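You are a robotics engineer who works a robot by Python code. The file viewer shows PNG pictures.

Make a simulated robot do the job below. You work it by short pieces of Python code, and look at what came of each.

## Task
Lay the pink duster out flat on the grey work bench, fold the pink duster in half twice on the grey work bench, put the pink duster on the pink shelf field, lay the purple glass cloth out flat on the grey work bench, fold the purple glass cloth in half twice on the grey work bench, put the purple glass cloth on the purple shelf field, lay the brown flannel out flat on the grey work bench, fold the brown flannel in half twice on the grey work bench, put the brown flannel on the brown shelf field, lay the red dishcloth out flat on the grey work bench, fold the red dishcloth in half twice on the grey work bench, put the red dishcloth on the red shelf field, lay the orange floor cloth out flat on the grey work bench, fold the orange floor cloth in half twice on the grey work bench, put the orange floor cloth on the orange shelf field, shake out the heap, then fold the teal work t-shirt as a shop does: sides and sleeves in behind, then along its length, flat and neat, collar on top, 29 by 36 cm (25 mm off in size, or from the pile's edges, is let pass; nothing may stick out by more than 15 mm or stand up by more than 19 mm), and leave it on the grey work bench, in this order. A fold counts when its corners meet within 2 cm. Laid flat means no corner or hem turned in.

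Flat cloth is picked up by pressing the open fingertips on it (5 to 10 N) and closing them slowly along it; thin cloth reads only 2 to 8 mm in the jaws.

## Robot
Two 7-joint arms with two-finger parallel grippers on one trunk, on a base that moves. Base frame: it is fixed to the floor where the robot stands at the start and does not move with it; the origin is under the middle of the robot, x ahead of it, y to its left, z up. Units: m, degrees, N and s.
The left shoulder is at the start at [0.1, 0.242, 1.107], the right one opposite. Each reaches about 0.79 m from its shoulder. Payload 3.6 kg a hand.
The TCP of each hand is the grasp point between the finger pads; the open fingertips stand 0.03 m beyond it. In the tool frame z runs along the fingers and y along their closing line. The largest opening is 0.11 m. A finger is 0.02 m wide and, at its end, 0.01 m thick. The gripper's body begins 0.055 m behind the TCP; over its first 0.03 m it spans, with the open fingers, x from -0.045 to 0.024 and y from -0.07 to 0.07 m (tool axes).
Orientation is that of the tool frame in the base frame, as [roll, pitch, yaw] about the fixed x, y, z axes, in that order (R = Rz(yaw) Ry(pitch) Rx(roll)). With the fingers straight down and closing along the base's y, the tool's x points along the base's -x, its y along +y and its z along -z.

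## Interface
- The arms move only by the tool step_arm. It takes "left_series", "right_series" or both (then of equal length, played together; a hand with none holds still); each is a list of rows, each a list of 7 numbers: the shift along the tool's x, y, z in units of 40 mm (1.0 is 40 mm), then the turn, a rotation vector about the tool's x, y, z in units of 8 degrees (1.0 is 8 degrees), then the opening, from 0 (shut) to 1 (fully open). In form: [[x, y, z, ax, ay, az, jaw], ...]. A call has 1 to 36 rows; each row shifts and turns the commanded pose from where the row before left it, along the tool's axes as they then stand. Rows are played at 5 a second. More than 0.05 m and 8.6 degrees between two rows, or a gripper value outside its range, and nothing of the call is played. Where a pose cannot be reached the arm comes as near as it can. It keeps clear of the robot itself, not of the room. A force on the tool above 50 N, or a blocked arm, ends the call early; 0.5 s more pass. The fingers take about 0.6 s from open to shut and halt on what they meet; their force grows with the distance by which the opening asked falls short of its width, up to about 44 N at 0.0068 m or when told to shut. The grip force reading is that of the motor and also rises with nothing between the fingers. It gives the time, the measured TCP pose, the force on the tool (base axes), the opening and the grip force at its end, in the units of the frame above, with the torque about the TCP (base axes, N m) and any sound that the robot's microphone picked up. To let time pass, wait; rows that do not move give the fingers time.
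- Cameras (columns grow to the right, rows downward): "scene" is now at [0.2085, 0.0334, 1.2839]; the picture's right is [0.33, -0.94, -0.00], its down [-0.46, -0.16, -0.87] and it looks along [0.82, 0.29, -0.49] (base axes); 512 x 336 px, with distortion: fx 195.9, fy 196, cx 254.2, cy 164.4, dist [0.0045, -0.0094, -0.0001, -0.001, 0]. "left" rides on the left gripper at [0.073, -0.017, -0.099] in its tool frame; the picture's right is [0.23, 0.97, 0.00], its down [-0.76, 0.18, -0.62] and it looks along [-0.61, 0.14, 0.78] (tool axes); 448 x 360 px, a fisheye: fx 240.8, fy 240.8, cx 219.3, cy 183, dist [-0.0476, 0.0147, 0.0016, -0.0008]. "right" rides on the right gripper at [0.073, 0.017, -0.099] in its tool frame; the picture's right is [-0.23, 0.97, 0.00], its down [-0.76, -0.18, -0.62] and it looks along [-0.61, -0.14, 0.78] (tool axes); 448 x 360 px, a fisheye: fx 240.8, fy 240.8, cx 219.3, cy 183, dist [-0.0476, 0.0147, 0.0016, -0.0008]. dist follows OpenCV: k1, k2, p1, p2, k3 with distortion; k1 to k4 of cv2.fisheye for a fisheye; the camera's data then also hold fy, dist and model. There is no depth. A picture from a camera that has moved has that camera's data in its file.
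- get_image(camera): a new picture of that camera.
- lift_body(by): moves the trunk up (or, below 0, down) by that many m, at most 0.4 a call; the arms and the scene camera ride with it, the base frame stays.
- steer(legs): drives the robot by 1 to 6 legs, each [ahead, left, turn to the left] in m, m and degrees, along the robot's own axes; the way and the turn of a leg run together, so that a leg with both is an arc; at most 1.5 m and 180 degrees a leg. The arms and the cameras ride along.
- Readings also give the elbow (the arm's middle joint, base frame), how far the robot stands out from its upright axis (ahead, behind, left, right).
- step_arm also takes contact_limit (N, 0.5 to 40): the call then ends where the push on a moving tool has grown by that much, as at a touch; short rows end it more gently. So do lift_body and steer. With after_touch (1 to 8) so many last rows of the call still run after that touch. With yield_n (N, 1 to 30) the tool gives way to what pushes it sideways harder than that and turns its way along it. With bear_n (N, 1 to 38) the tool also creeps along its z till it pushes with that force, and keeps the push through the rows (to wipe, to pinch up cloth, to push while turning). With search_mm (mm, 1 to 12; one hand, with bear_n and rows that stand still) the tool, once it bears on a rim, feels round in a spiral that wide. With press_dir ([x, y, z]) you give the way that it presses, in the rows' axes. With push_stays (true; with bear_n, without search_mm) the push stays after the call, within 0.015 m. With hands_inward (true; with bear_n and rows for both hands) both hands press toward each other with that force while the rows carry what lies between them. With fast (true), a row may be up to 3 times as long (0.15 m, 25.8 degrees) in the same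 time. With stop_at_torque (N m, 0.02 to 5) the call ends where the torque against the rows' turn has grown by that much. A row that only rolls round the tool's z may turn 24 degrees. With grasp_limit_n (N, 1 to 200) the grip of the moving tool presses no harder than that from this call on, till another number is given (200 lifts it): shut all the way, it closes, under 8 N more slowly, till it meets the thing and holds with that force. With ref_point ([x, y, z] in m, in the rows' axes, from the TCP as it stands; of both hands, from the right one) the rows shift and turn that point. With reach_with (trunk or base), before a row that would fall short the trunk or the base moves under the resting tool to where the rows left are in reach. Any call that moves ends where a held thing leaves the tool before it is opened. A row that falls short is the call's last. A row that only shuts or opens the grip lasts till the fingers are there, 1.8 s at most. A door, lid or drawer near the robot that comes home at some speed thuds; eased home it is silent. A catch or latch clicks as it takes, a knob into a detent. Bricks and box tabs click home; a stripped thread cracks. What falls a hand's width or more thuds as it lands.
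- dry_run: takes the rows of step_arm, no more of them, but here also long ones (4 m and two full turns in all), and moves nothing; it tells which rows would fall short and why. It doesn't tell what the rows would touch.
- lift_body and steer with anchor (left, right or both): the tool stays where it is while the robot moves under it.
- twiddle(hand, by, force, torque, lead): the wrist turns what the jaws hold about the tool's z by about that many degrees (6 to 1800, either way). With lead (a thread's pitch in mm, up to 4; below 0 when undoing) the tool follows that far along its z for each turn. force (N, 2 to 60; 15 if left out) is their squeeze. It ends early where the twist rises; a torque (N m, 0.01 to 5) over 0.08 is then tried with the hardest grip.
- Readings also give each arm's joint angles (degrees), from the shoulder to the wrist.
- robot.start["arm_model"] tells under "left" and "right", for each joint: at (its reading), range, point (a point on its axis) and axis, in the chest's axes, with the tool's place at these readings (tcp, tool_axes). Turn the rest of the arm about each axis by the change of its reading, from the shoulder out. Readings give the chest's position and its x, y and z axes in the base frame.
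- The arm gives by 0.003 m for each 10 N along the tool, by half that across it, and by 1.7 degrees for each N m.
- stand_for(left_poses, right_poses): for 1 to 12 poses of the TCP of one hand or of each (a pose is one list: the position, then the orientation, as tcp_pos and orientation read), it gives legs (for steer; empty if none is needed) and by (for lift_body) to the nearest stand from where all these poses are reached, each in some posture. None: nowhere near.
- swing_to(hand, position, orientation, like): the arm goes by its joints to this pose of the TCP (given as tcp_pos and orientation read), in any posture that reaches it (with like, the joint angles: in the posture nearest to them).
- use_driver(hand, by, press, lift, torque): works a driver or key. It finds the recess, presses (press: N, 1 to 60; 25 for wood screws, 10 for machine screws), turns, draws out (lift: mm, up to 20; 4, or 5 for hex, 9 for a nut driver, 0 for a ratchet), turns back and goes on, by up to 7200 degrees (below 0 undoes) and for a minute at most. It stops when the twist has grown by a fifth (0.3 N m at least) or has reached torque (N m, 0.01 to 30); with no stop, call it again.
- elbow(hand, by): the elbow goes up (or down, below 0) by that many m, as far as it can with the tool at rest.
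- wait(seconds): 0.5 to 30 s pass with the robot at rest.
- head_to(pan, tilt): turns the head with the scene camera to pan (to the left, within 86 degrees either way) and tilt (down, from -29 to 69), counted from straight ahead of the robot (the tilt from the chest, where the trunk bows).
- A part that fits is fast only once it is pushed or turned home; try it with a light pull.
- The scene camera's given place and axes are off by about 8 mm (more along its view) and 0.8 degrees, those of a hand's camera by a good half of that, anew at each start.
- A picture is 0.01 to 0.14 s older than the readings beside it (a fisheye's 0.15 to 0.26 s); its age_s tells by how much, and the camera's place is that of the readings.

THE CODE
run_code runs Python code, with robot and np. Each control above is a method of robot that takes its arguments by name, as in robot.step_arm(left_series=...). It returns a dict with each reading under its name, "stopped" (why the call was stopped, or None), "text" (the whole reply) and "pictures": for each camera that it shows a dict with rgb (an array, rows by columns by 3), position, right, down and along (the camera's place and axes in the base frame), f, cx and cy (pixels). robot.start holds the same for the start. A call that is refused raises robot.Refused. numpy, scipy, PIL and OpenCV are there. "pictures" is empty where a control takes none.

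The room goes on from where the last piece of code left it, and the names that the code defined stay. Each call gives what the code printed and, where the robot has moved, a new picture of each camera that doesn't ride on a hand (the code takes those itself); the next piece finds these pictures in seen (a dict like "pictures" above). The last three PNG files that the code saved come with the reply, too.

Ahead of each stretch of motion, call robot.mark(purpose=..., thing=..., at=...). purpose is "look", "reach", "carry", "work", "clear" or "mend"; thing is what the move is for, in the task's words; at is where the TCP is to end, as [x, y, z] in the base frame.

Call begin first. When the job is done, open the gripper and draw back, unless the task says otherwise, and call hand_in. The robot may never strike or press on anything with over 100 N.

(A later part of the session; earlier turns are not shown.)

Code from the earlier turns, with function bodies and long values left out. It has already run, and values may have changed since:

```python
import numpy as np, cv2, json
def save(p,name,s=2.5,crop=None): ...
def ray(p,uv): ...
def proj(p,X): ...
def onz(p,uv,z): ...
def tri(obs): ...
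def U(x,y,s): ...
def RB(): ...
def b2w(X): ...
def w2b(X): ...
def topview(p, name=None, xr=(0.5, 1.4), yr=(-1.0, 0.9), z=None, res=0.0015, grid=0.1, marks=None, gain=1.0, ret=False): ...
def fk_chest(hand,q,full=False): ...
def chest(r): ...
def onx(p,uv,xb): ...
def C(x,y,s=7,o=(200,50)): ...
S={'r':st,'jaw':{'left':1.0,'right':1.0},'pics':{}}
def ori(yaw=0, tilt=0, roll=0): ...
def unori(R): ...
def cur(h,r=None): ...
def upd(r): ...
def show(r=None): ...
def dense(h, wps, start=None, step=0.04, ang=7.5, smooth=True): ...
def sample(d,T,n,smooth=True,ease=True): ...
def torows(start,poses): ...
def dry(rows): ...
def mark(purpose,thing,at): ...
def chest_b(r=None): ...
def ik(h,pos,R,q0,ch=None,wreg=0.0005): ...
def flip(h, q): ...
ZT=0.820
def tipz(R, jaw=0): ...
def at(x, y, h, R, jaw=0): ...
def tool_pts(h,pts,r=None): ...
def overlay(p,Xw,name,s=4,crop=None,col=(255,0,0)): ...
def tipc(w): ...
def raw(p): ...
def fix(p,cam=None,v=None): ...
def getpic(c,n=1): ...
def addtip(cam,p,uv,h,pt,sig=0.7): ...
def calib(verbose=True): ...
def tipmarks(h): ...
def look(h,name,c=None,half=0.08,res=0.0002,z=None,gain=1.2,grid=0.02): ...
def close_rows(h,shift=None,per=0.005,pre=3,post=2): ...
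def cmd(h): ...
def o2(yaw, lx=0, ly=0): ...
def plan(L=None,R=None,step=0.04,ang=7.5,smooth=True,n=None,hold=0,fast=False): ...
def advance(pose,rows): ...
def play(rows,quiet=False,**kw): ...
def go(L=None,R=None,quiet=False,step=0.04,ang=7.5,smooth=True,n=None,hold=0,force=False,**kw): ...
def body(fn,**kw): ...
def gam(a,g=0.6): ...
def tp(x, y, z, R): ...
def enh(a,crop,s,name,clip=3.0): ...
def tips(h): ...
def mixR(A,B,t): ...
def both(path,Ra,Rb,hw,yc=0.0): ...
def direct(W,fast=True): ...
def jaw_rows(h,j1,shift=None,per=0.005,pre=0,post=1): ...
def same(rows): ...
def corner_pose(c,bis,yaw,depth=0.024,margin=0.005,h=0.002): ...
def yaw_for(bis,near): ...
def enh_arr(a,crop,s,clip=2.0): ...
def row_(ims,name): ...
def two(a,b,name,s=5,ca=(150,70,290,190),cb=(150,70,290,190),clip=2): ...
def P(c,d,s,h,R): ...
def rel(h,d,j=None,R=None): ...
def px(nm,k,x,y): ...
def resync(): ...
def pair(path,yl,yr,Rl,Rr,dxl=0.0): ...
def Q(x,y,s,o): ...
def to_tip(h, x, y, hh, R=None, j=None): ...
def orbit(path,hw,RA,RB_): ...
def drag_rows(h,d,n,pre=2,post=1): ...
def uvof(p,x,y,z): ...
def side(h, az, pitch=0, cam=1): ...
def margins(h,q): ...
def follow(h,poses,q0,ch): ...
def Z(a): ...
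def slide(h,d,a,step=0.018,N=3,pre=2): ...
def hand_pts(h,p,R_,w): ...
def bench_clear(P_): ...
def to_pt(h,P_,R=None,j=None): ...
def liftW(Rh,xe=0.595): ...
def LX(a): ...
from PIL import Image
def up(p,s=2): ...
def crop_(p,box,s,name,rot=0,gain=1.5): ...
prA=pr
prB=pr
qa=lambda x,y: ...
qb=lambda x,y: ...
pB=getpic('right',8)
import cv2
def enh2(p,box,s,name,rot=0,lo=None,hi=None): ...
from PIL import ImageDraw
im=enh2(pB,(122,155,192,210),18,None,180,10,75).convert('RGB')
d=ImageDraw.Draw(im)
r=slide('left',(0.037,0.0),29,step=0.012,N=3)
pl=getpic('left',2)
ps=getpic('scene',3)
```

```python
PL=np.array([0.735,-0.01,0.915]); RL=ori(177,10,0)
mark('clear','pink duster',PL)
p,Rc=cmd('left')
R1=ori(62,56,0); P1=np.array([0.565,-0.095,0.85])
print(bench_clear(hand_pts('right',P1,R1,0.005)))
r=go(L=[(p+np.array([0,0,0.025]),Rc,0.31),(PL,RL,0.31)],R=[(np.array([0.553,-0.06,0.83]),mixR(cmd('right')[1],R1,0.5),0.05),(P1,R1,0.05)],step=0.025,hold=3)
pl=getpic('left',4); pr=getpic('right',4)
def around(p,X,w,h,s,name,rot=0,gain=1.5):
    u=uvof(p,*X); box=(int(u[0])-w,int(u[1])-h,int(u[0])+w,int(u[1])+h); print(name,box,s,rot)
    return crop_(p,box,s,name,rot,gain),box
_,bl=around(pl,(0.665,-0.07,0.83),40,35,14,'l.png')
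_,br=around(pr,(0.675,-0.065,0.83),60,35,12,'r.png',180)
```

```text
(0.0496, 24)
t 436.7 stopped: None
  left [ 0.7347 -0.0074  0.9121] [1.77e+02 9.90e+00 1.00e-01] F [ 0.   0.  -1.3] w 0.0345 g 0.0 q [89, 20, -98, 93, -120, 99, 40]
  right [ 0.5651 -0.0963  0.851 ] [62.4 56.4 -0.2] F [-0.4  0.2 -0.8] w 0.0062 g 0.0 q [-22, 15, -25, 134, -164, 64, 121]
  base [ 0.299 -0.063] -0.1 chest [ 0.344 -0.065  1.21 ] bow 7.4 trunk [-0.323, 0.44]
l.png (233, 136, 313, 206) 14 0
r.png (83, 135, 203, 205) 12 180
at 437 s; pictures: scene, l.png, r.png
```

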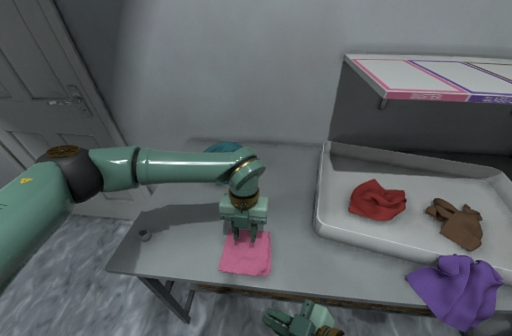

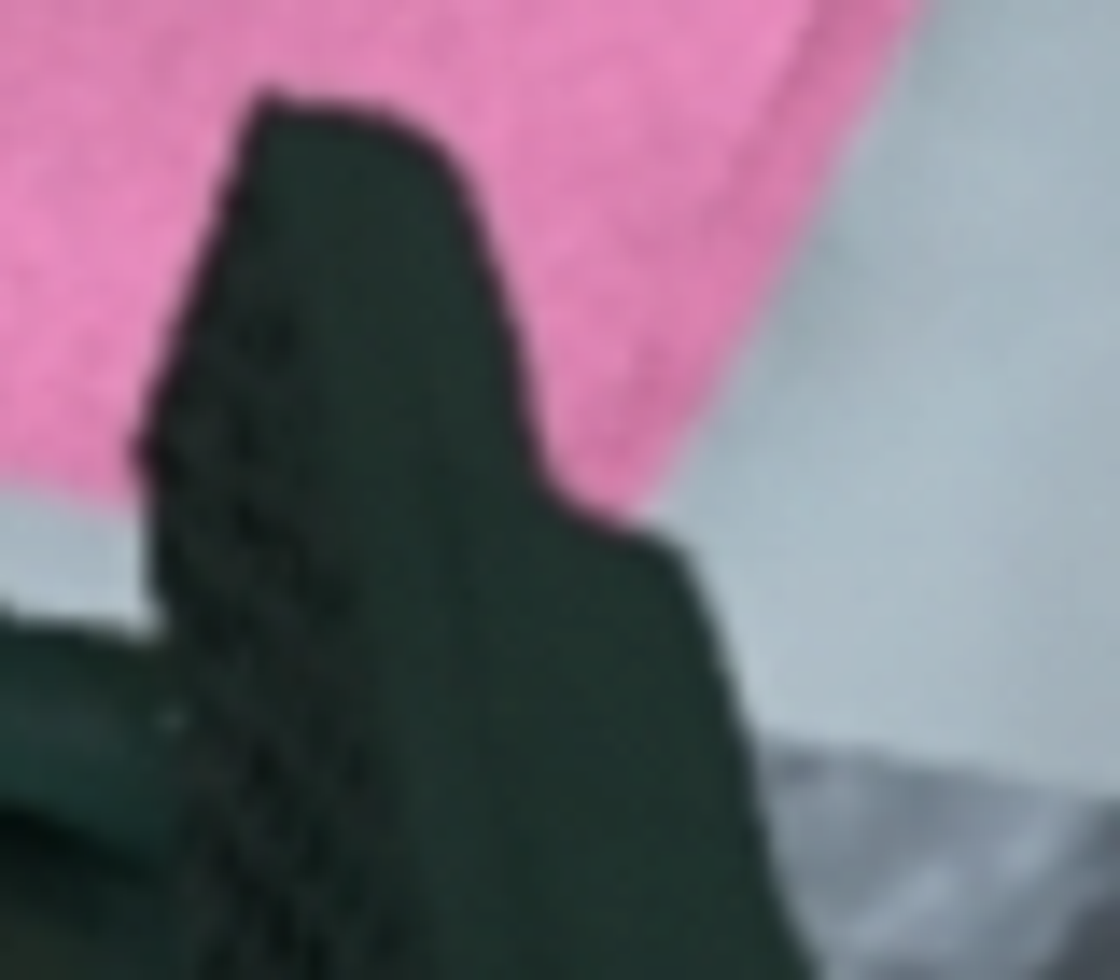

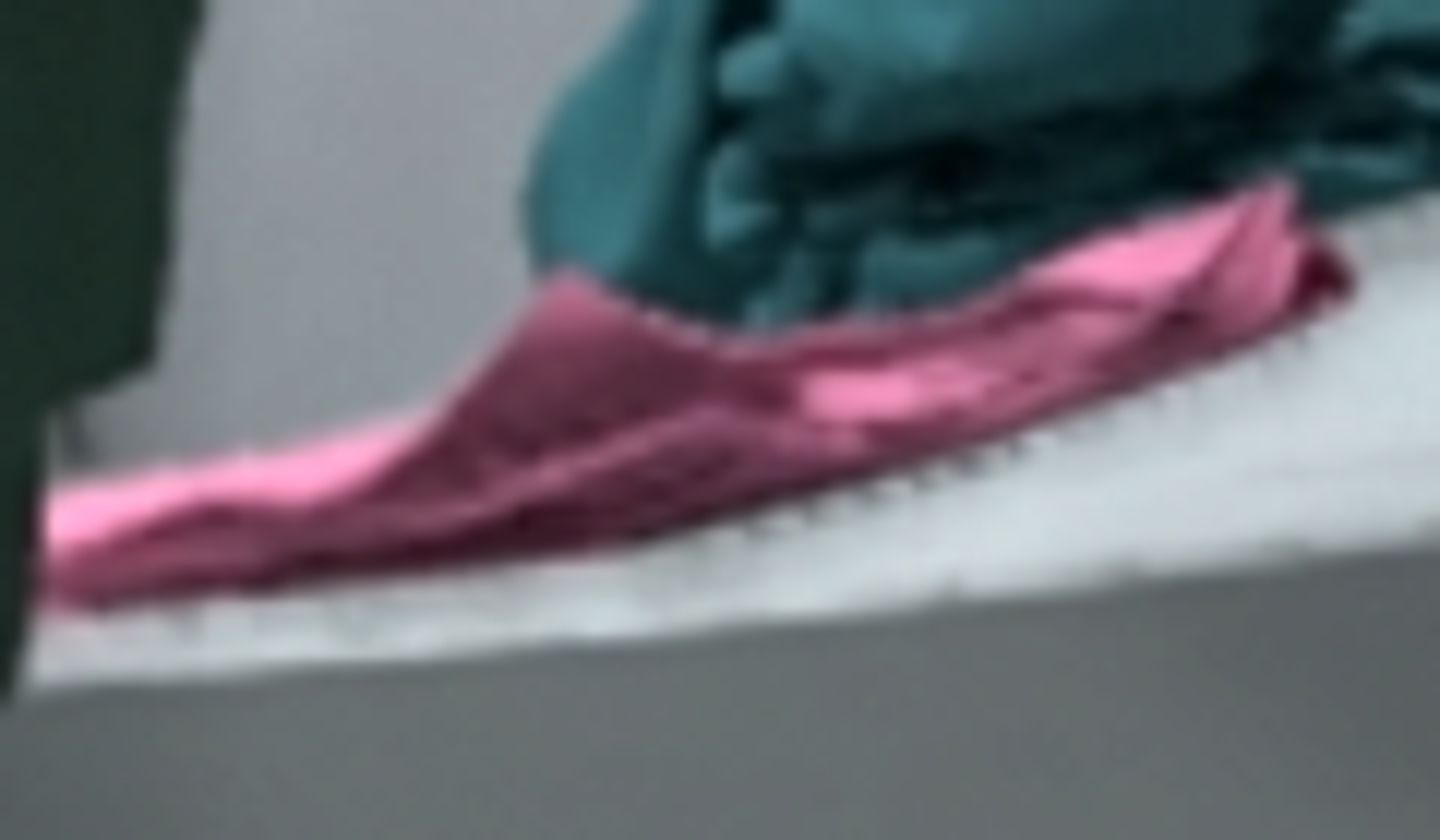

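```python
mark('look','pink duster',cur('left')[0])
r=play({'left':[[0,0,0,0,0,0,0.03]]},quiet=True)
pl=getpic('left',6); pr=getpic('right',6)
im1=enh2(pl,(243,141,303,196),18,'l.png',0,60,190)
im2=enh2(pr,(128,150,183,190),24,'r.png',180,20,150)
```

```text
at 437 s; pictures: scene, l.png, r.png
```

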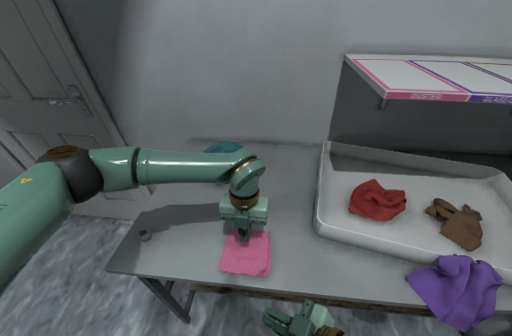

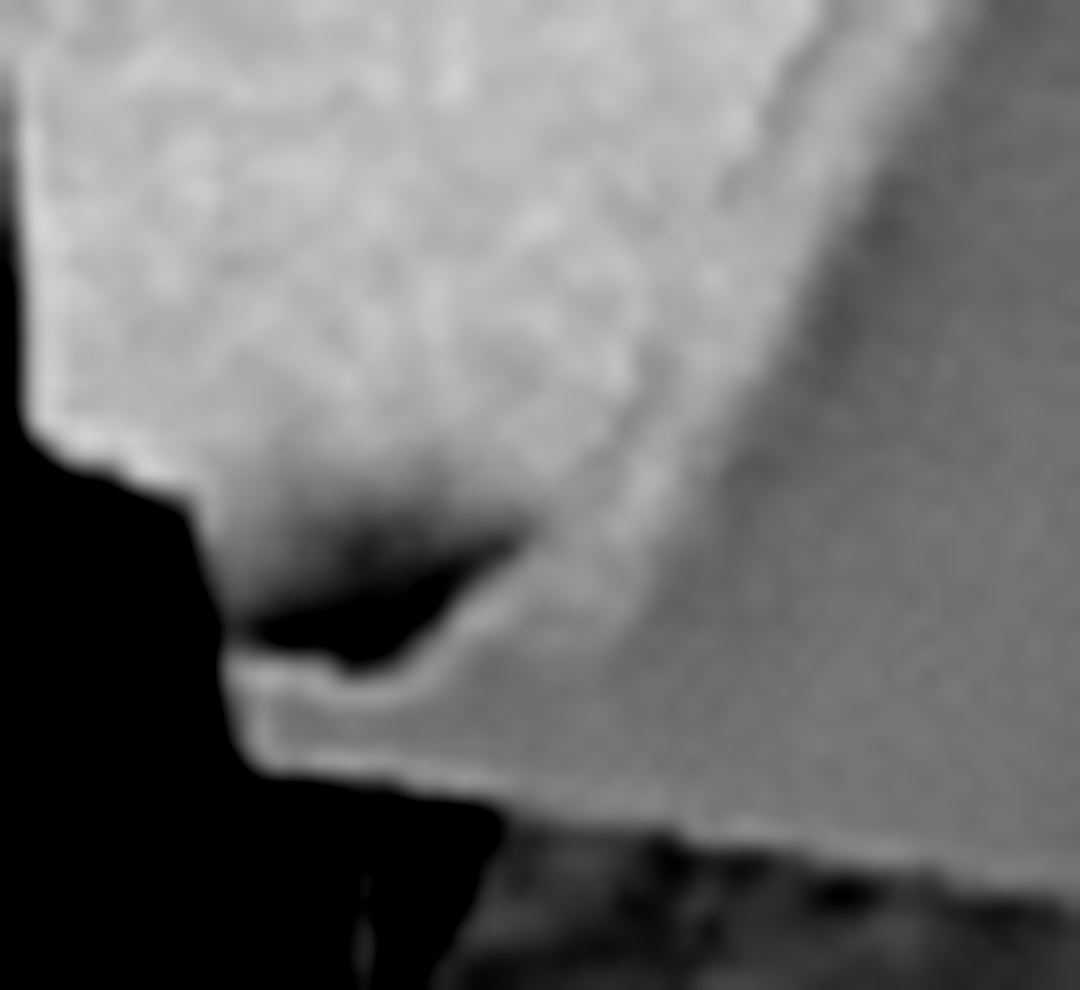

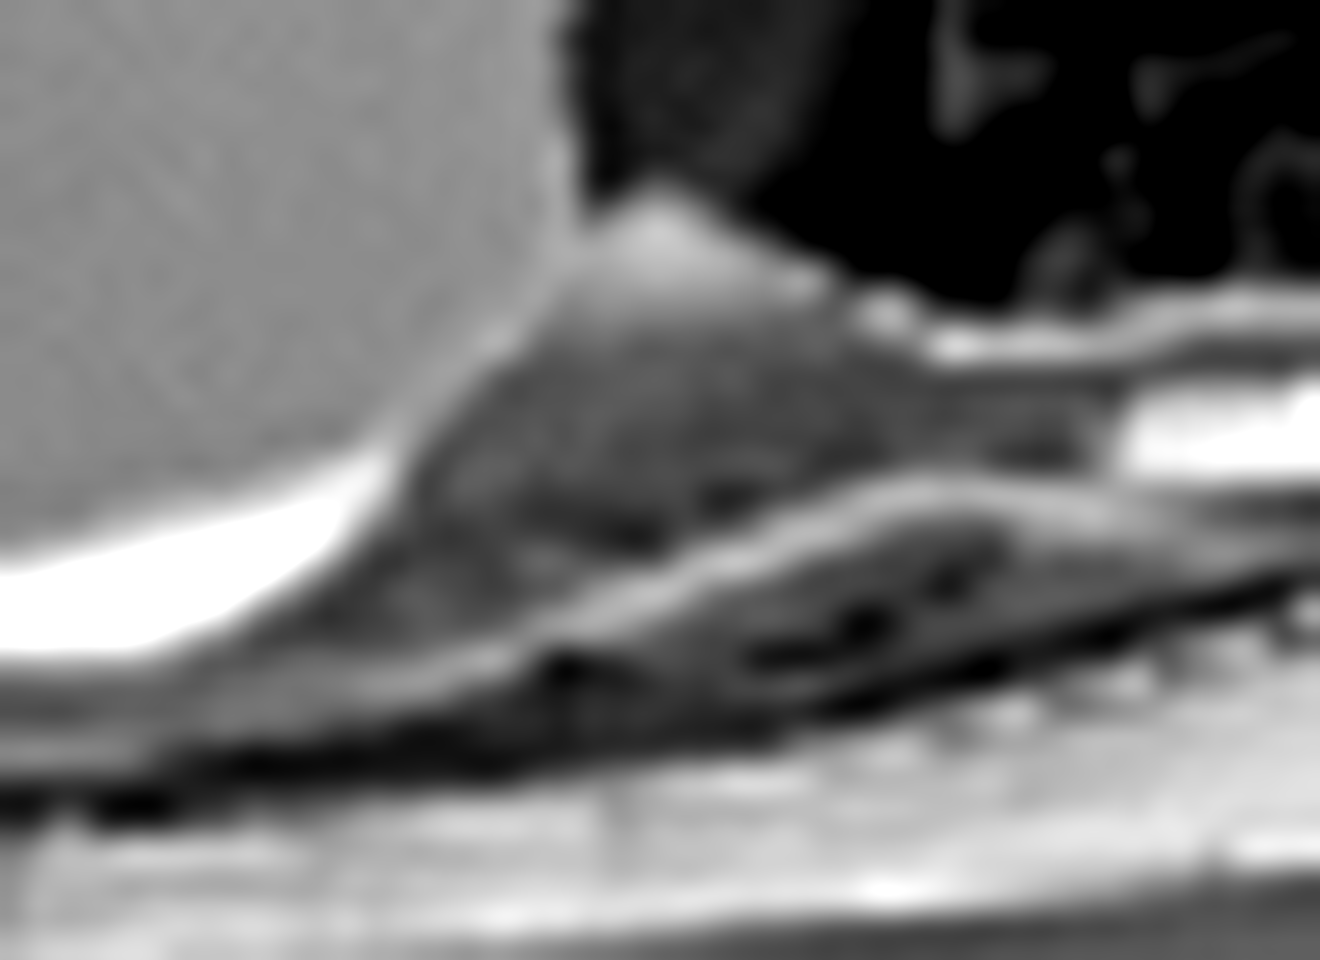

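```python
ql=lambda x,y:(243+x/18-.5,141+y/18-.5); qr=lambda x,y:(183-x/24-.5,190-y/24-.5)
def trib(obs):
    X,e=tri(obs); return np.round(w2b(X),4),np.round(e,1)
print('A',trib([(pl,ql(370,675)),(pr,qr(660,185))]))
print('BD',trib([(pl,ql(600,660)),(pr,qr(910,490))]))
print('C',trib([(pl,ql(600,660)),(pr,qr(720,750))]))
crop_(pl,(243,141,303,196),16,'l.png',0,1.3)
```

```text
A (array([ 0.6679, -0.0583,  0.8428]), array([1.2, 1.2]))
BD (array([ 0.6583, -0.0756,  0.8299]), array([0.4, 0.5]))
C (array([ 0.648 , -0.0772,  0.8222]), array([2.6, 3.4]))
at 437 s; pictures: l.png
```

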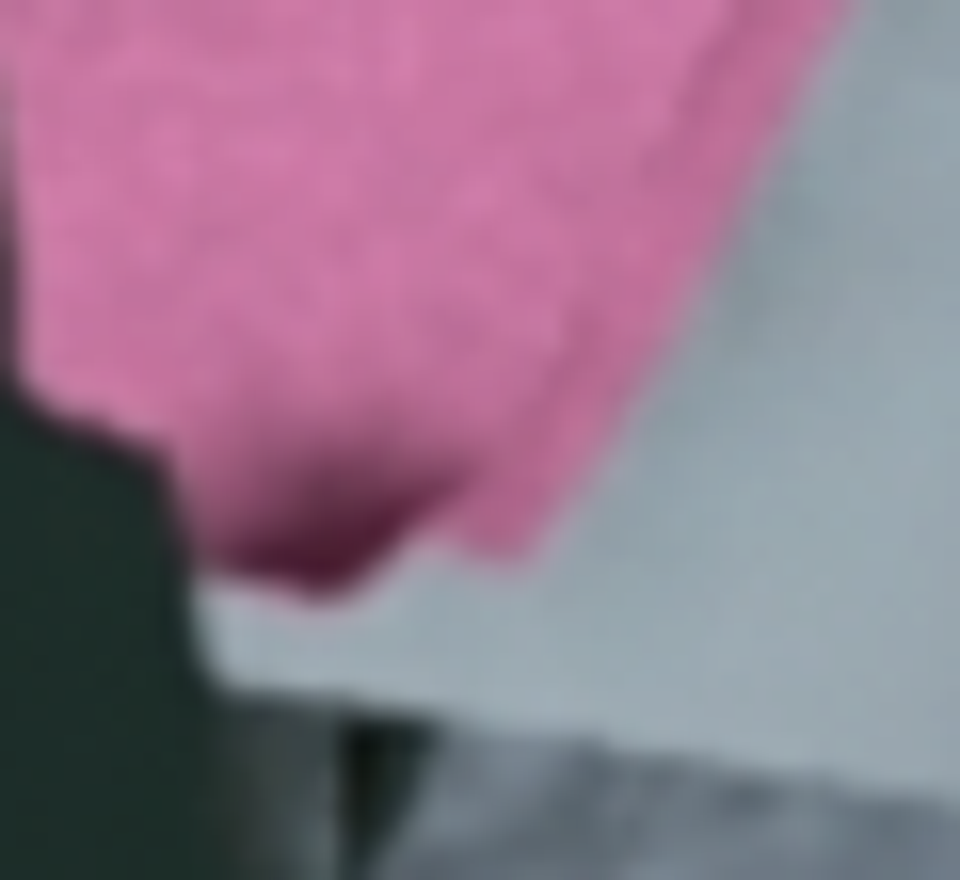

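```python
RL=o2(135); j=0.02/0.11
mark('mend','pink duster',at(0.673,-0.053,0.005,RL,j))
r=go(L=[to_tip('left',0.6785,-0.0475,0.03,RL,j)],step=0.025,hold=1)
pl=getpic('left',4); pr=getpic('right',4)
crop_(pl,(170,100,300,200),9,'l.png',0,1.4)
crop_(pr,(100,140,200,220),12,'r.png',180,1.5)
print(tips('left'))
```

```text
t 439.0 stopped: None
  left [ 0.6764 -0.0496  0.8798] [ 1.35e+02  1.00e-01 -4.00e-01] F [-0.2 -0.1  0.3] w 0.0203 g 0.1 q [89, 14, -107, 106, -129, 89, 23]
  right [ 0.565  -0.0961  0.8511] [62.4 56.4 -0.2] F [ 0.1  0.2 -0.4] w 0.0062 g 0.2 q [-22, 15, -25, 134, -164, 64, 121]
  base [ 0.299 -0.063] -0.1 chest [ 0.344 -0.065  1.21 ] bow 7.4 trunk [-0.323, 0.44]
[ 0.67646167 -0.04939385  0.84980078]
at 439 s; pictures: scene, l.png, r.png
```

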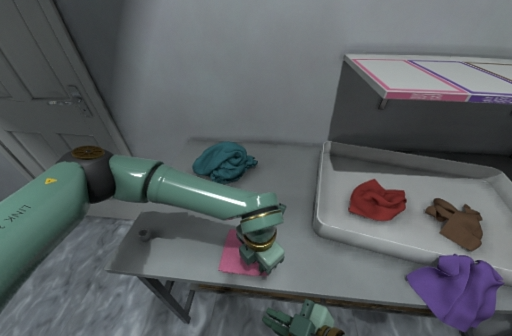

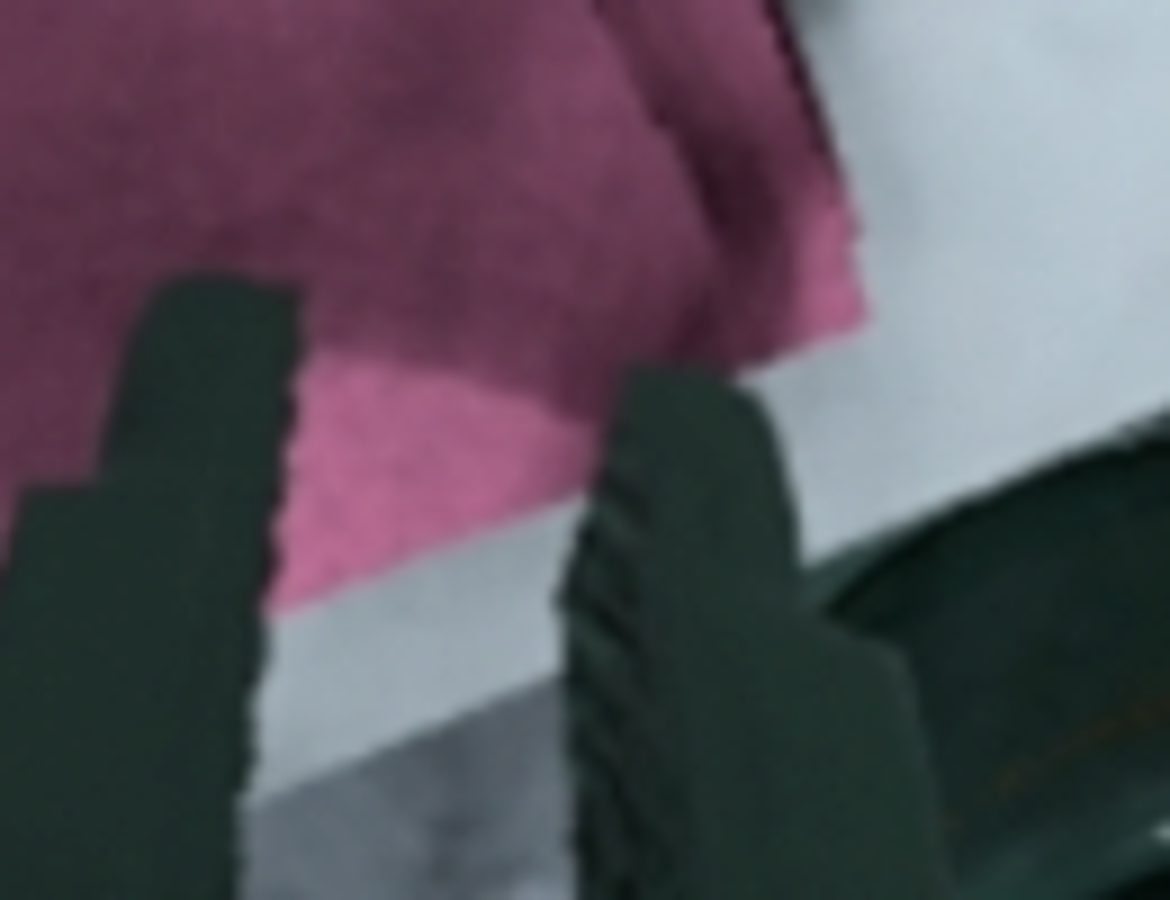

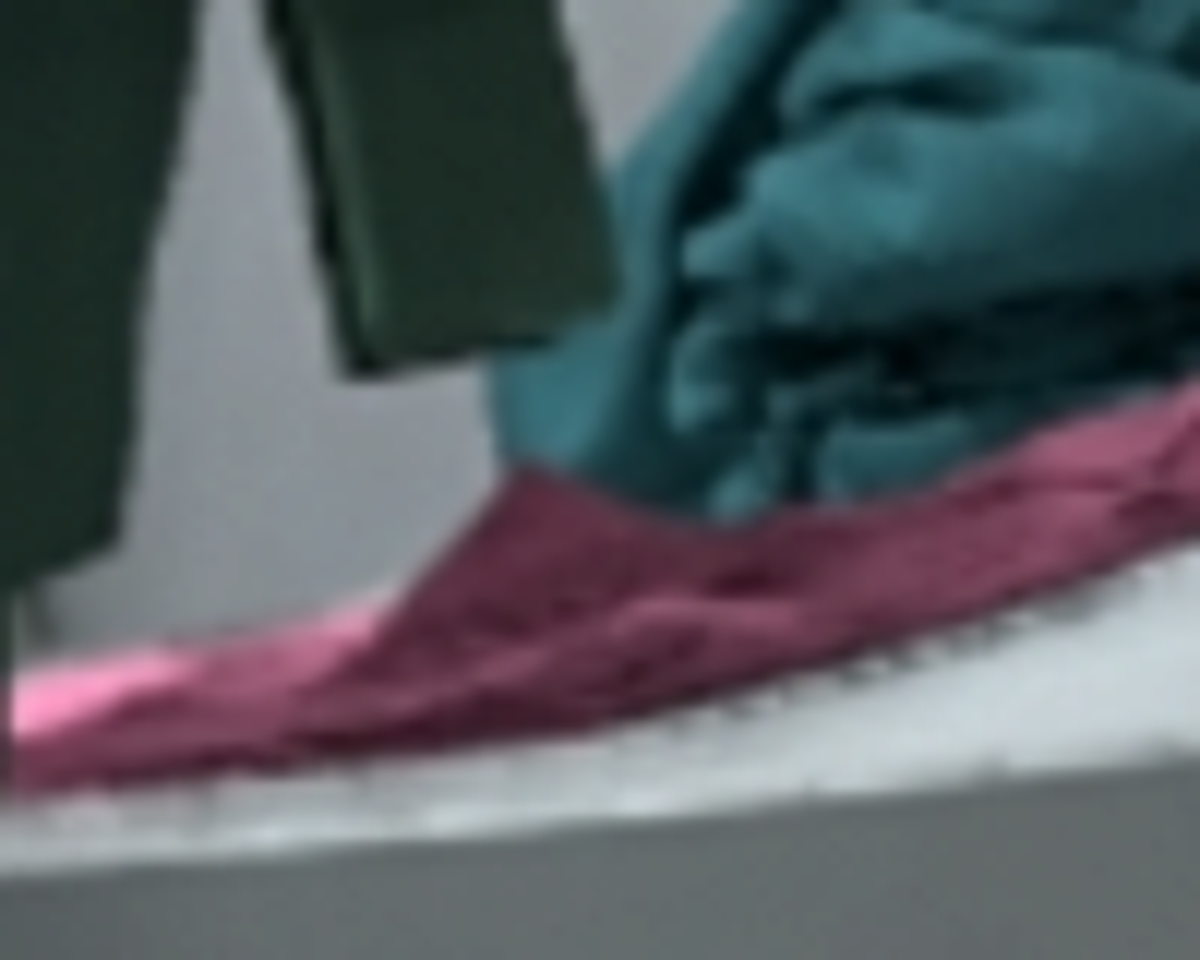

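```python
r=go(L=[to_tip('left',0.6748,-0.0510,0.017),to_tip('left',0.6728,-0.053,0.007)],step=0.008,quiet=True)
j=S['jaw']['left']
r=play({'left':[[0,0,0,0,0,0,j]]*4},bear_n=5,quiet=True)
pl0=getpic('left',3)
r=play({'left':jaw_rows('left',0.008/0.11,per=0.004,pre=1,post=2)},bear_n=5)
pl=getpic('left',4); pr=getpic('right',4)
row_([crop_(pl0,(190,90,290,190),7,None,0,1.6),crop_(pl,(190,90,290,190),7,None,0,1.6)],'l.png')
crop_(pr,(100,140,200,220),12,'r.png',180,1.5)
```

```text
t 443.7 stopped: None
  left [ 0.6751 -0.0517  0.8545] [ 1.349e+02 -4.000e-01 -1.000e-01] F [0.6 0.7 4.7] w 0.007 g 1.6 q [86, 14, -108, 104, -132, 86, 24]
  right [ 0.5649 -0.0961  0.8511] [62.4 56.4 -0.2] F [-0.   0.3  0. ] w 0.0062 g 0.0 q [-22, 15, -25, 134, -164, 64, 121]
  base [ 0.299 -0.063] -0.1 chest [ 0.344 -0.065  1.21 ] bow 7.4 trunk [-0.323, 0.44]
at 444 s; pictures: scene, l.png, r.png
```

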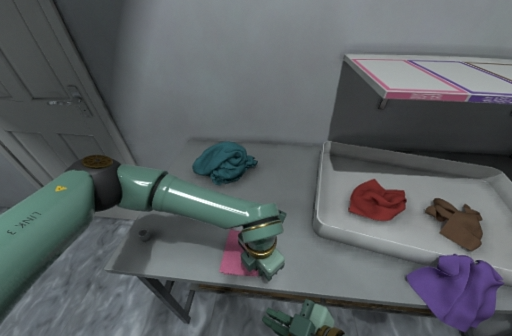

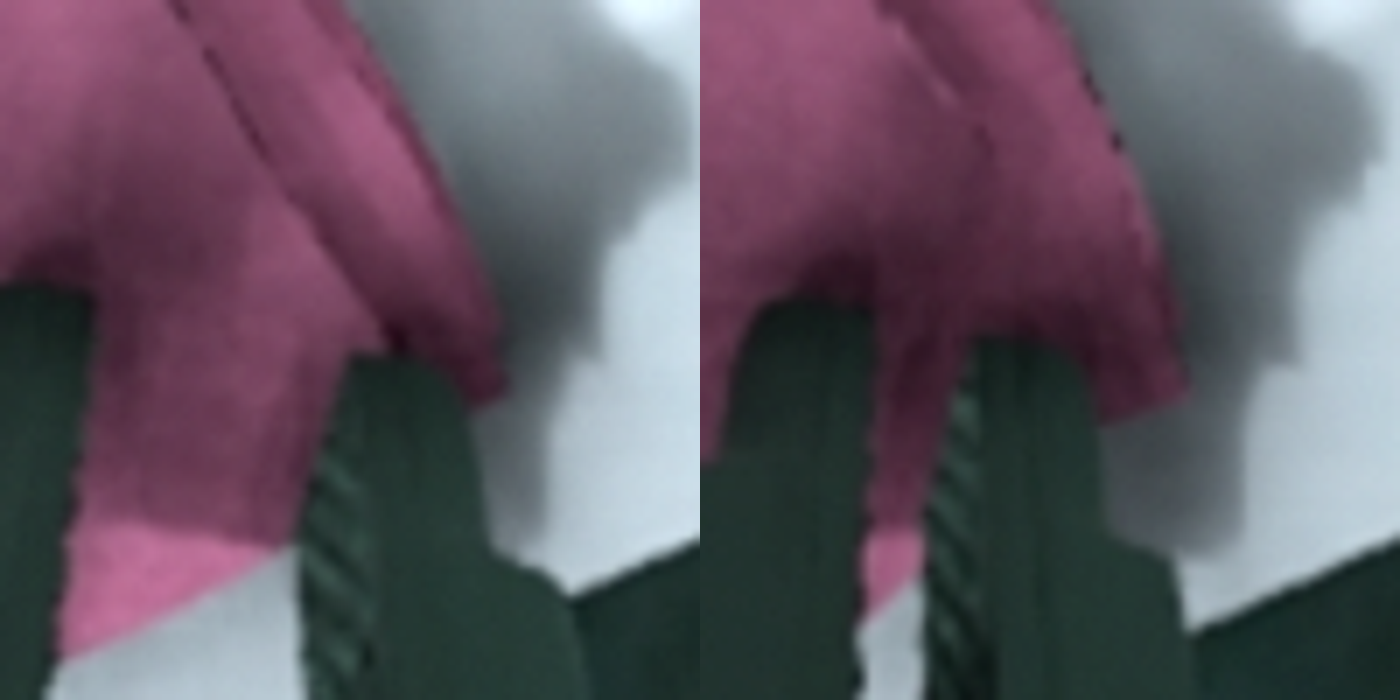

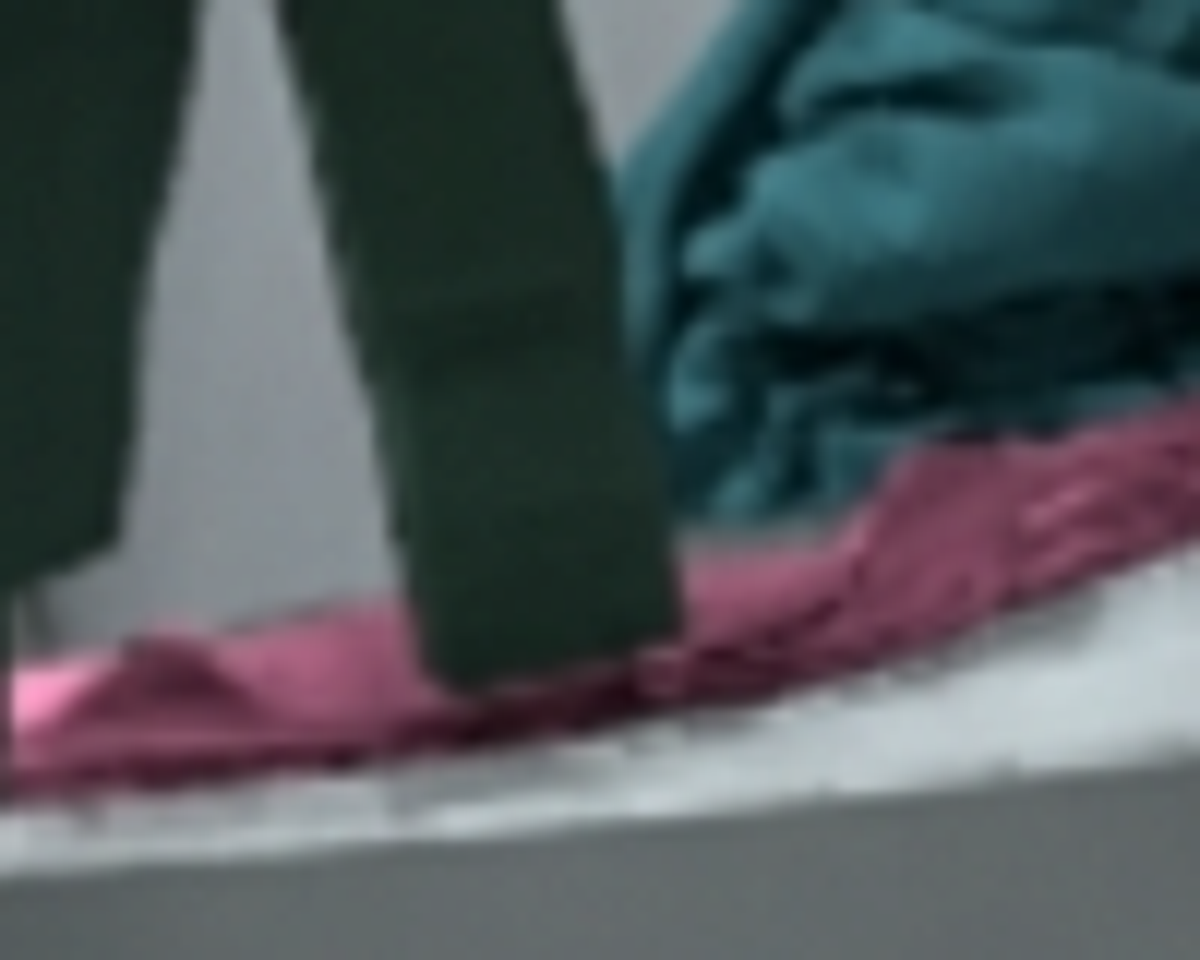

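```python
r=play({'left':jaw_rows('left',0.024/0.11,per=0.004,pre=0,post=1)},bear_n=5,quiet=True)
pl0=getpic('left',3)
t=tips('left'); print(t)
r=go(L=[to_tip('left',t[0]-0.002,t[1]-0.002,0.012),to_tip('left',t[0]+0.008,t[1]+0.008,0.035)],step=0.015,hold=2)
pl=getpic('left',4); pr=getpic('right',4)
row_([crop_(pl0,(190,90,290,190),7,None,0,1.6),crop_(pl,(200,90,300,190),7,None,0,1.6)],'l.png')
crop_(pr,(100,140,200,220),12,'r.png',180,1.5)
```

```text
[ 0.67459161 -0.05182785  0.82430059]
t 446.2 stopped: None
  left [ 0.6824 -0.0443  0.8827] [134.7  -0.2  -0.2] F [0.2 0.5 0.3] w 0.0241 g 0.1 q [90, 15, -107, 106, -129, 88, 22]
  right [ 0.5651 -0.0962  0.851 ] [62.4 56.4 -0.2] F [ 0.1 -0.5 -0.7] w 0.0062 g 0.0 q [-22, 14, -24, 134, -164, 65, 120]
  base [ 0.299 -0.063] -0.1 chest [ 0.344 -0.065  1.21 ] bow 7.4 trunk [-0.323, 0.44]
at 446 s; pictures: scene, l.png, r.png
```

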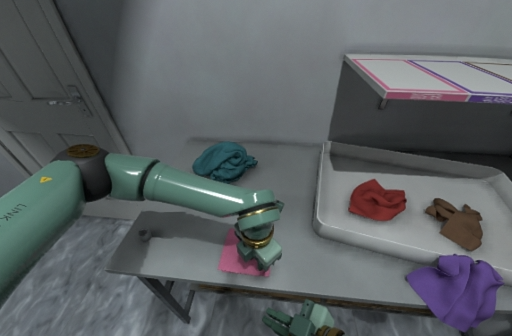

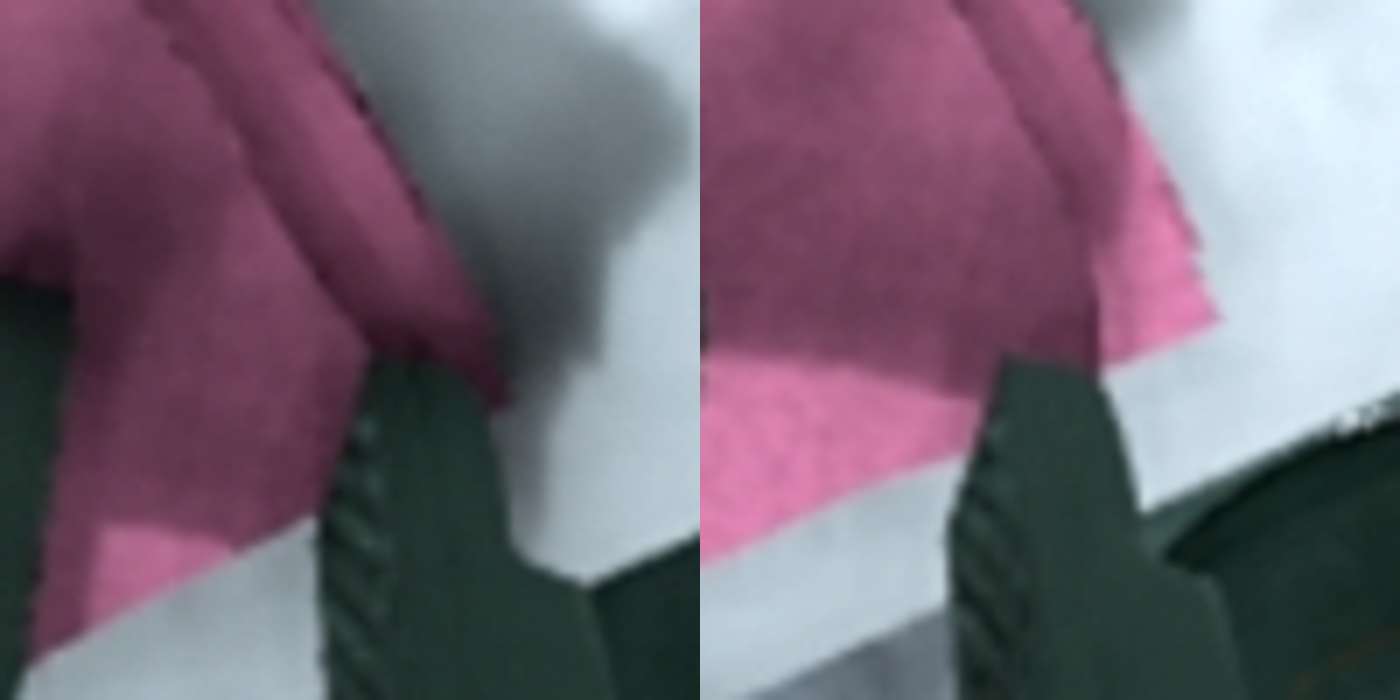

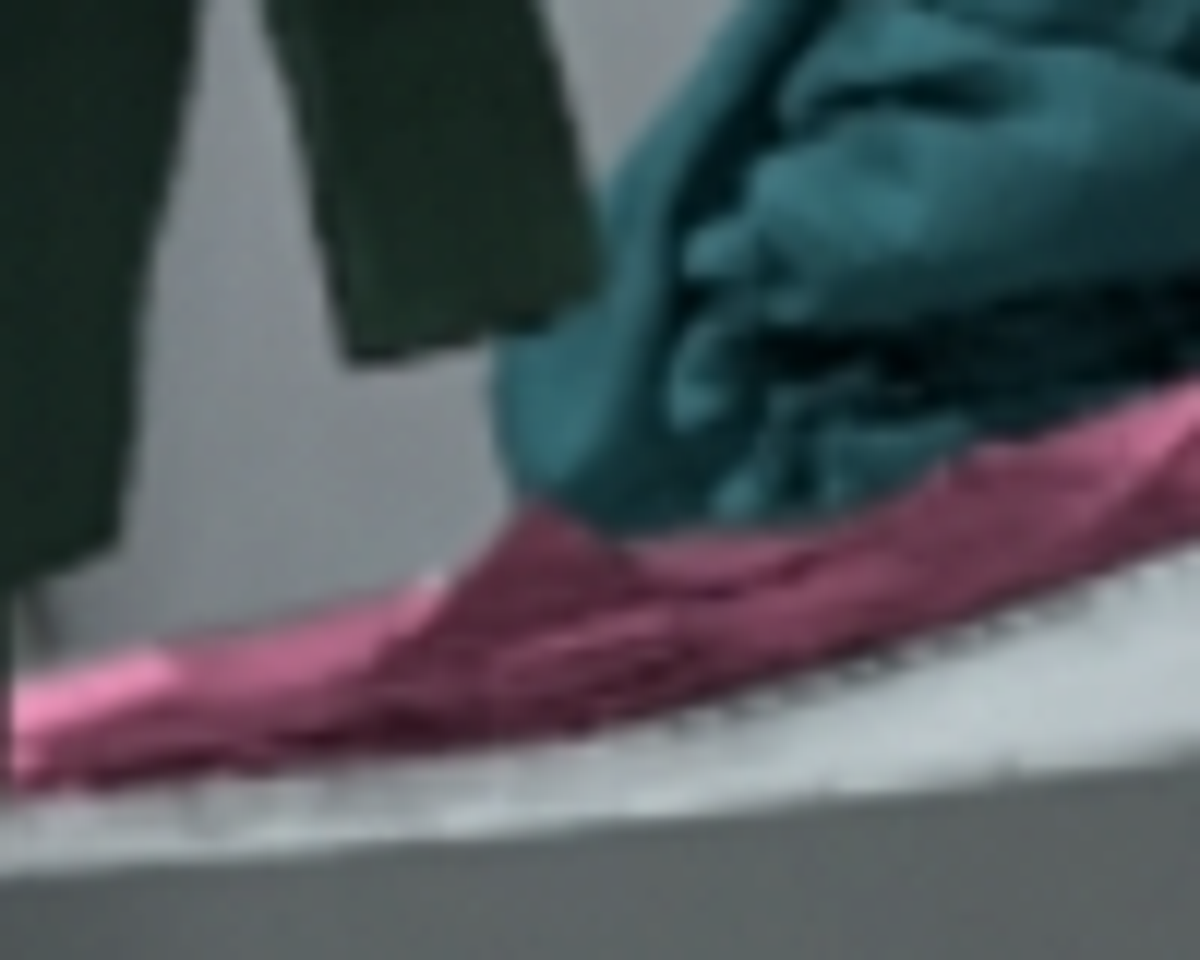

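```python
import linecache
ks=[k for k in linecache.cache if k.startswith('code')]
ks.sort(key=lambda k:int(k[4:]))
src={k:''.join(linecache.cache[k][2]) for k in ks}
hit=[k for k in ks if "side('right'" in src[k] or "o2(-270,0,52)" in src[k] or "o2(-270,0,34)" in src[k]]
print(hit)
i0=ks.index(hit[-1])
for k in ks[i0-7:i0+3]:
    print('#####',k); print(src[k][:1500])
```

```text
['code123', 'code130', 'code131', 'code132', 'code133', 'code141', 'code147', 'code148', 'code149', 'code175']
##### code168
print(tips('left'),cmd('left')[0],cur('left')[0])
mark('work','pink duster',cur('left')[0]+np.array([0.037,0.0,0]))
r=slide('left',(0.037,0.0),29,step=0.012,N=3)
show(r)
pl=getpic('left',2); up(pl,2).save('l.png')
ps=getpic('scene',3); topview(ps,'t.png',xr=(0.55,0.9),yr=(-0.2,0.2),res=0.0004,grid=0.05,z=ZT+0.008)

##### code169
PL=np.array([0.735,-0.01,0.915]); RL=ori(177,10,0)
mark('clear','pink duster',PL)
p,Rc=cmd('left')
R1=ori(62,56,0); P1=np.array([0.565,-0.095,0.85])
print(bench_clear(hand_pts('right',P1,R1,0.005)))
r=go(L=[(p+np.array([0,0,0.025]),Rc,0.31),(PL,RL,0.31)],R=[(np.array([0.553,-0.06,0.83]),mixR(cmd('right')[1],R1,0.5),0.05),(P1,R1,0.05)],step=0.025,hold=3)
pl=getpic('left',4); pr=getpic('right',4)
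##### code170
mark('look','pink duster',cur('left')[0])
r=play({'left':[[0,0,0,0,0,0,0.03]]},quiet=True)
pl=getpic('left',6); pr=getpic('right',6)
im1=enh2(pl,(243,141,303,196),18,'l.png',0,60,190)
im2=enh2(pr,(128,150,183,190),24,'r.png',180,20,150)

##### code171
##### code172
RL=o2(135); j=0.02/0.11
mark('mend','pink duster',at(0.673,-0.053,0.005,RL,j))
r=go(L=[to_tip('left',0.6785,-0.0475,0.03,RL,j)],step=0.025,hold=1)
pl=getpic('left',4); pr=getpic('right',4)
crop_(pl,(170,100,300,200),9,'l.png',0,1.4)
crop_(pr,(100,140,200,220),12,'r.png',180,1.5)
print(tips('left'))

##### code173
r=go(L=[to_tip('left',0.6748,-0.0510,0.017),to_tip('left',0.6728,-0.053,0.007)],step=0.008,quiet=True)
j=S['jaw']['left']
r=play({'left':[[0,0,0,0,0,0,j]]*4},bear_n=5,quiet=True)
pl0=getpic('left',3)
r=play({'left':jaw_rows('left',0.008/0.11,per=0.004,pre=1,post=2)},bear_n=5)
pl=getpic('left',4); pr=getpic('right',4)
row_([crop_(pl0,(190,90,290,190),7,None,0,1.6),crop_(pl,(190,90,290,190),7,None,0,1.6)],'l.png')
crop_(pr,(100,140,200,220),12,'r.png',180,1.5)

##### code174
r=play({'left':jaw_rows('left',0.024/0.11,per=0.004,pre=0,post=1)},bear_n=5,quiet=True)
pl0=getpic('left',3)
t=tips('left'); print(t)
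r=go(L=[to_tip('left',t[0]-0.002,t[1]-0.002,0.012),to_tip('left',t[0]+0.008,t[1]+0.008,0.035)],step=0.015,hold=2)
pl=getpic('left',4); pr=getpic('right',4)
row_([crop_(pl0,(190,90,290,190),7,None,0,1.6),crop_(pl,(200,90,300,190),7,None,0,1.6)],'l.png')
crop_(pr,(100,140,200,220),12,'r.png',180,1.5)

##### code175
import linecache
ks=[k for k in linecache.cache if k.startswith('code')]
at 446 s; pictures: none, as the robot has not moved
```

```python
for k in ['code141','code142','code143','code144','code145','code146','code147','code148','code149','code150','code151']:
    print('#####',k); print(src[k][:1300])
```

```text
##### code141

R1=Z(6)@LX(-20)@o2(-270,0,46); R2=LX(-20)@o2(-270,0,38); R3=LX(-20)@o2(-270,0,34)
Wp=[(tp(0.592,0.025,ZT+0.075,R1),R1,0),(tp(0.612,0.025,ZT+0.045,R2),R2,0),(tp(0.68,0.02,ZT+0.03,R3),R3,0),(tp(0.795,0.01,ZT+0.022,R3),R3,0)]
for w in Wp: print(bench_clear(hand_pts('right',w[0],w[1],0.004)))
print(dry(plan(R=Wp,step=0.02)))
mark('mend','pink duster',Wp[-1][0])
go(R=Wp,step=0.02,hold=1); print(w2b(S['r']['right_elbow']))
ps=getpic('scene',4); pl=getpic('left',3); pr=getpic('right',3); two(pl,pr,'two.png',s=2.2,ca=(0,0,380,300),cb=(40,0,420,300),clip=2); enh(ps['rgb'],(190,190,310,290),8,'s.png',2.0)

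##### code142

mark('clear','pink duster',tp(0.83,-0.04,ZT+0.08,R3))
Rr=LX(-10)@o2(-270,0,15)
go(R=[rel('right',[0.003,0,0],0.16),rel('right',[0.012,0.0,0.008],0.18),rel('right',[0.025,-0.01,0.04],0.2),(at(0.79,-0.08,0.07,Rr),Rr,0.2)],step=0.02,hold=2)
ps=getpic('scene',5); pl=getpic('left',3); pr=getpic('right',3); enh(pr['rgb'],(90,30,400,260),3.5,'r.png',2); enh(ps['rgb'],(210,200,300,280),11,'s.png',2.0)
topview(pr,'t.png',xr=(0.66,0.86),yr=(-0.13,0.07),res=0.00025,grid=0.02,z=ZT+0.005)

##### code143

Rl=ori(292,12)
mark('mend','pink duster',at(0.70,0.015,0.003,Rl))
Rr=o2(-250,0,0)
go(L=[(at(0.695,0.09,0.09,Rl),Rl,0.1),(at(0.69,0.035,0.035,Rl),Rl,0.0)],R=[(at(0.765,-0.10,0.06,Rr),Rr,0.1),(at(0.745,-0.11,0.05,Rr),Rr,0.0)],step=0.03,hold=1)
ps=getpic('scene',5); pl=getpic('left',4); pr=getpic('right',4); two(pl,pr,'two.png',s=3.5,ca=(110,40,360,240),cb=(110,40,360,240),clip=2); enh(ps['rgb'],(210,200,300,280),11,'s.png',2.0)

##### code144

Rl=ori(295,38)
mark('look','pink duster',at(0.655,-0.005,0.015,Rl))
W=dict(L=[(at(0.655,-0.005,0.016,Rl),Rl,0.0)]); print(bench_clear(hand_pts('left',*W['L'][0][:2],0)))
go(**W,step=0.03,hold=1)
pl=getpic('left',6); enh(pl['rgb'],(170,60,400,240),5,'l.png',2.5)

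##### code145

ps=getpic('scene',6); pr=getpic('right',6)
enh(ps['rgb'],(220,205,295,270),14,'s.png',2.0)
enh(pr['rgb'],(95,95,275,215),7,'r.png',2.5)
oL=(170,60)
for nm,uv in {'T0':(475,402),'E0':(408,447),'centre':(1060,598),'F':(742,758)}.items():
    print(nm,[w2b(onz(pl,Q(*uv,5,oL),ZT+h)[0]).round(4) for h in(0.002,0.006)])

##### code146

Rl=o2(288,0,0); j=0.024/0.11
Rr=o2(-262,0,25)
mark('mend','pink duster',at(0.756,-0.0315,0.004,Rl))
go(L=[(at(0.69,0.0,0.05,ori(290,18)),ori(290,18),0.1),(at(0.756,-0.0315,0.03,Rl),Rl,j)],R=[(at(0.71,-0.16,0.07,o2(-256,0,12)),o2(-256,0,12),0.2),(at(0.65,-0.18,0.08,Rr),Rr,0.3)],step=0.035,quiet=True)
go(L=[to_tip('left',0.756,-0.0315,0.003)],step=0.02,quiet=True)
slide('left',(0.6727-0.756,0.041+0.0315),-55)
ps=getpic('scene',4); enh(ps['rgb'],(170,210,310,320),7,'s.png',2.0)
pl=look('left','l.png',c=(0.66,0.05),half=0.10,res=0.00022,z=ZT+0.003,grid=0.01)

##### code147

Rl=o2(285,0,-3); Rs=side('right',68,22,-1); j=0.055/0.11
pre=np.array([0.575,-0.035,0.815])
mid=mixR(cur('right')[1],Rs,0.6)
mark('mend','pink duster',tp(0.62,0.04,0.818,Rs))
W=dict(L=[rel('left',[0,0.003,0.025]),(at(0.65,0.09,0.03,o2(265)),o2(265),0.05),(at(0.64,0.10,0.028,Rl),Rl,0.0)],
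       R=[(np.array([0.61,-0.12,0.93]),mid,j),(tp(*(pre+[0.003,-0.005,0.04]),Rs),Rs,j),(tp(*pre,Rs),Rs,j)])
go(**W,hold=1)
ps=getpic('scene',4); enh(ps['rgb'],(170,210,310,320),7,'s.png',2.0)
pl=look('left','l.png',c=(0.65,0.08),half=0.06,res=0.00015,z=ZT+0.003,grid=0.01)
pr=getpic('right',4); enh(pr['rgb'],(100,0,360,230),4,'r.png',2)

##### code148

Lw=W['L']
for az,pt,pre in((68,22,[0.565,0.0,0.815]),(72,22,[0.565,0.0,0.815]),(76,24,[0.565,0.0,0.815]),(76,24,[0.57,0.02,0.815])):
    Rs=side('right',az,pt,-1); pre=np.array(pre); mid=mixR(cur('right')[1],Rs,0.6)
    Rw=[(np.array([0.60,-0.11,0.93]),mid,j),(tp(*(pre+[0.003,-0.005,0.04]),Rs),Rs,j),(tp(*pre,Rs),Rs,j)]
    t=dry(plan(L=Lw,R=Rw)); print(az,pt,pre,t[:150])
    if 'every row' in t: break
go(L=Lw,R=Rw,hold=1)
ps=getpic('scene',4); enh(ps['rgb'],(170,210,310,320),7,'s.png',2.0)
pl=look('left','l.png',c=(0.65,0.08),half=0.06,res=0.00015,z=ZT+0.003,grid=0.01)
pr=getpic('right',4); enh(pr['rgb'],(100,0,360,230),4,'r.png',2)

##### code149

X,e=tri([(ps,Q(495,643,7,(170,210))),(pr,Q(420,420,4,(100,0)))]); print('B',w2b(X).round(4),e)
X,e=tri([(ps,Q(405,595,7,(170,210))),(pr,Q(250,418,4,(100,0)))]); print('A',w2b(X).round(4),e)
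Rl=o2(248,0,0); Rs=side('right',74,23,-1); j=0.08/0.11
G=np.array([0.619,0.047,0.814])
print(bench_clear(hand_pts('right',tp(*G,Rs),Rs,0.0)),bench_clear(hand_pts('right',tp(*(G+[0,0,-0.006]),Rs),Rs,0.08)))
go(L=[to_tip('left',0.643,0.108,0.02,Rl),to_tip('left',0.644,0.1097,0.003,Rl)],R=[to_pt('right',[0.585,0.035,0.808],Rs,j),to_pt('right',G+[-0.001,0,-0.005],Rs,j)],step=0.02,hold=1)
play({'left':[[0,0,0,0,0,0,0]]*3},bear_n=6,push_stays=True)
pl=look('left','l.png',c=(0.65,0.08),half=0.06,res=0.00015,z=ZT+0.003,grid=0.01)
pr=getpic('right',4); enh(pr['rgb'],(100,0,360,230),4,'r.png',2)

##### code150

play({'right':close_rows('right',shift=(0,0,0.009),pre=0,post=3,per=0.016)},grasp_limit_n=3)
pr=getpic('right',3); a=enh_arr(pr['rgb'],(100,0,360,230),3,2)
go(R=[rel('right',[-0.38*0.021,-0.925*0.021,0],0.0)],step=0.005,hold=1)
pr=getpic('right',3); b=enh_arr(pr['rgb'],(100,0,360,230),3,2); row_([a,b],'r.png')
ps=getpic('scene',4); enh(ps['rgb'],(170,210,310,320),7,'s.png',2.0)
pl=look('left','l.png',c=(0.67,0.06),half=0.08,res=0.0002,z=ZT+0.003,grid=0.01)

##### code151

body('wait',seconds=0.6); show()
pr=getpic('right',3); a=enh_arr(pr['rgb'],(100,0,360,230),3,2)
go(R=[rel('right',[-0.38*0.012,-0.925*0.012,0],0.0)],step=0.004,hold=2)
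pr=getpic('right',3); b=enh_arr(pr['rgb'],(100,0,360,230),3,2); row_([a,b],'r.png')
ps=getpic('scene',4); enh(ps['rgb'],(170,210,310,320),7,'s.png',2.0)
pl=look('left','l.png',c=(0.67,0.06),half=0.08,res=0.0002,z=ZT+0.003,grid=0.01)
at 446 s; pictures: none, as the robot has not moved
```

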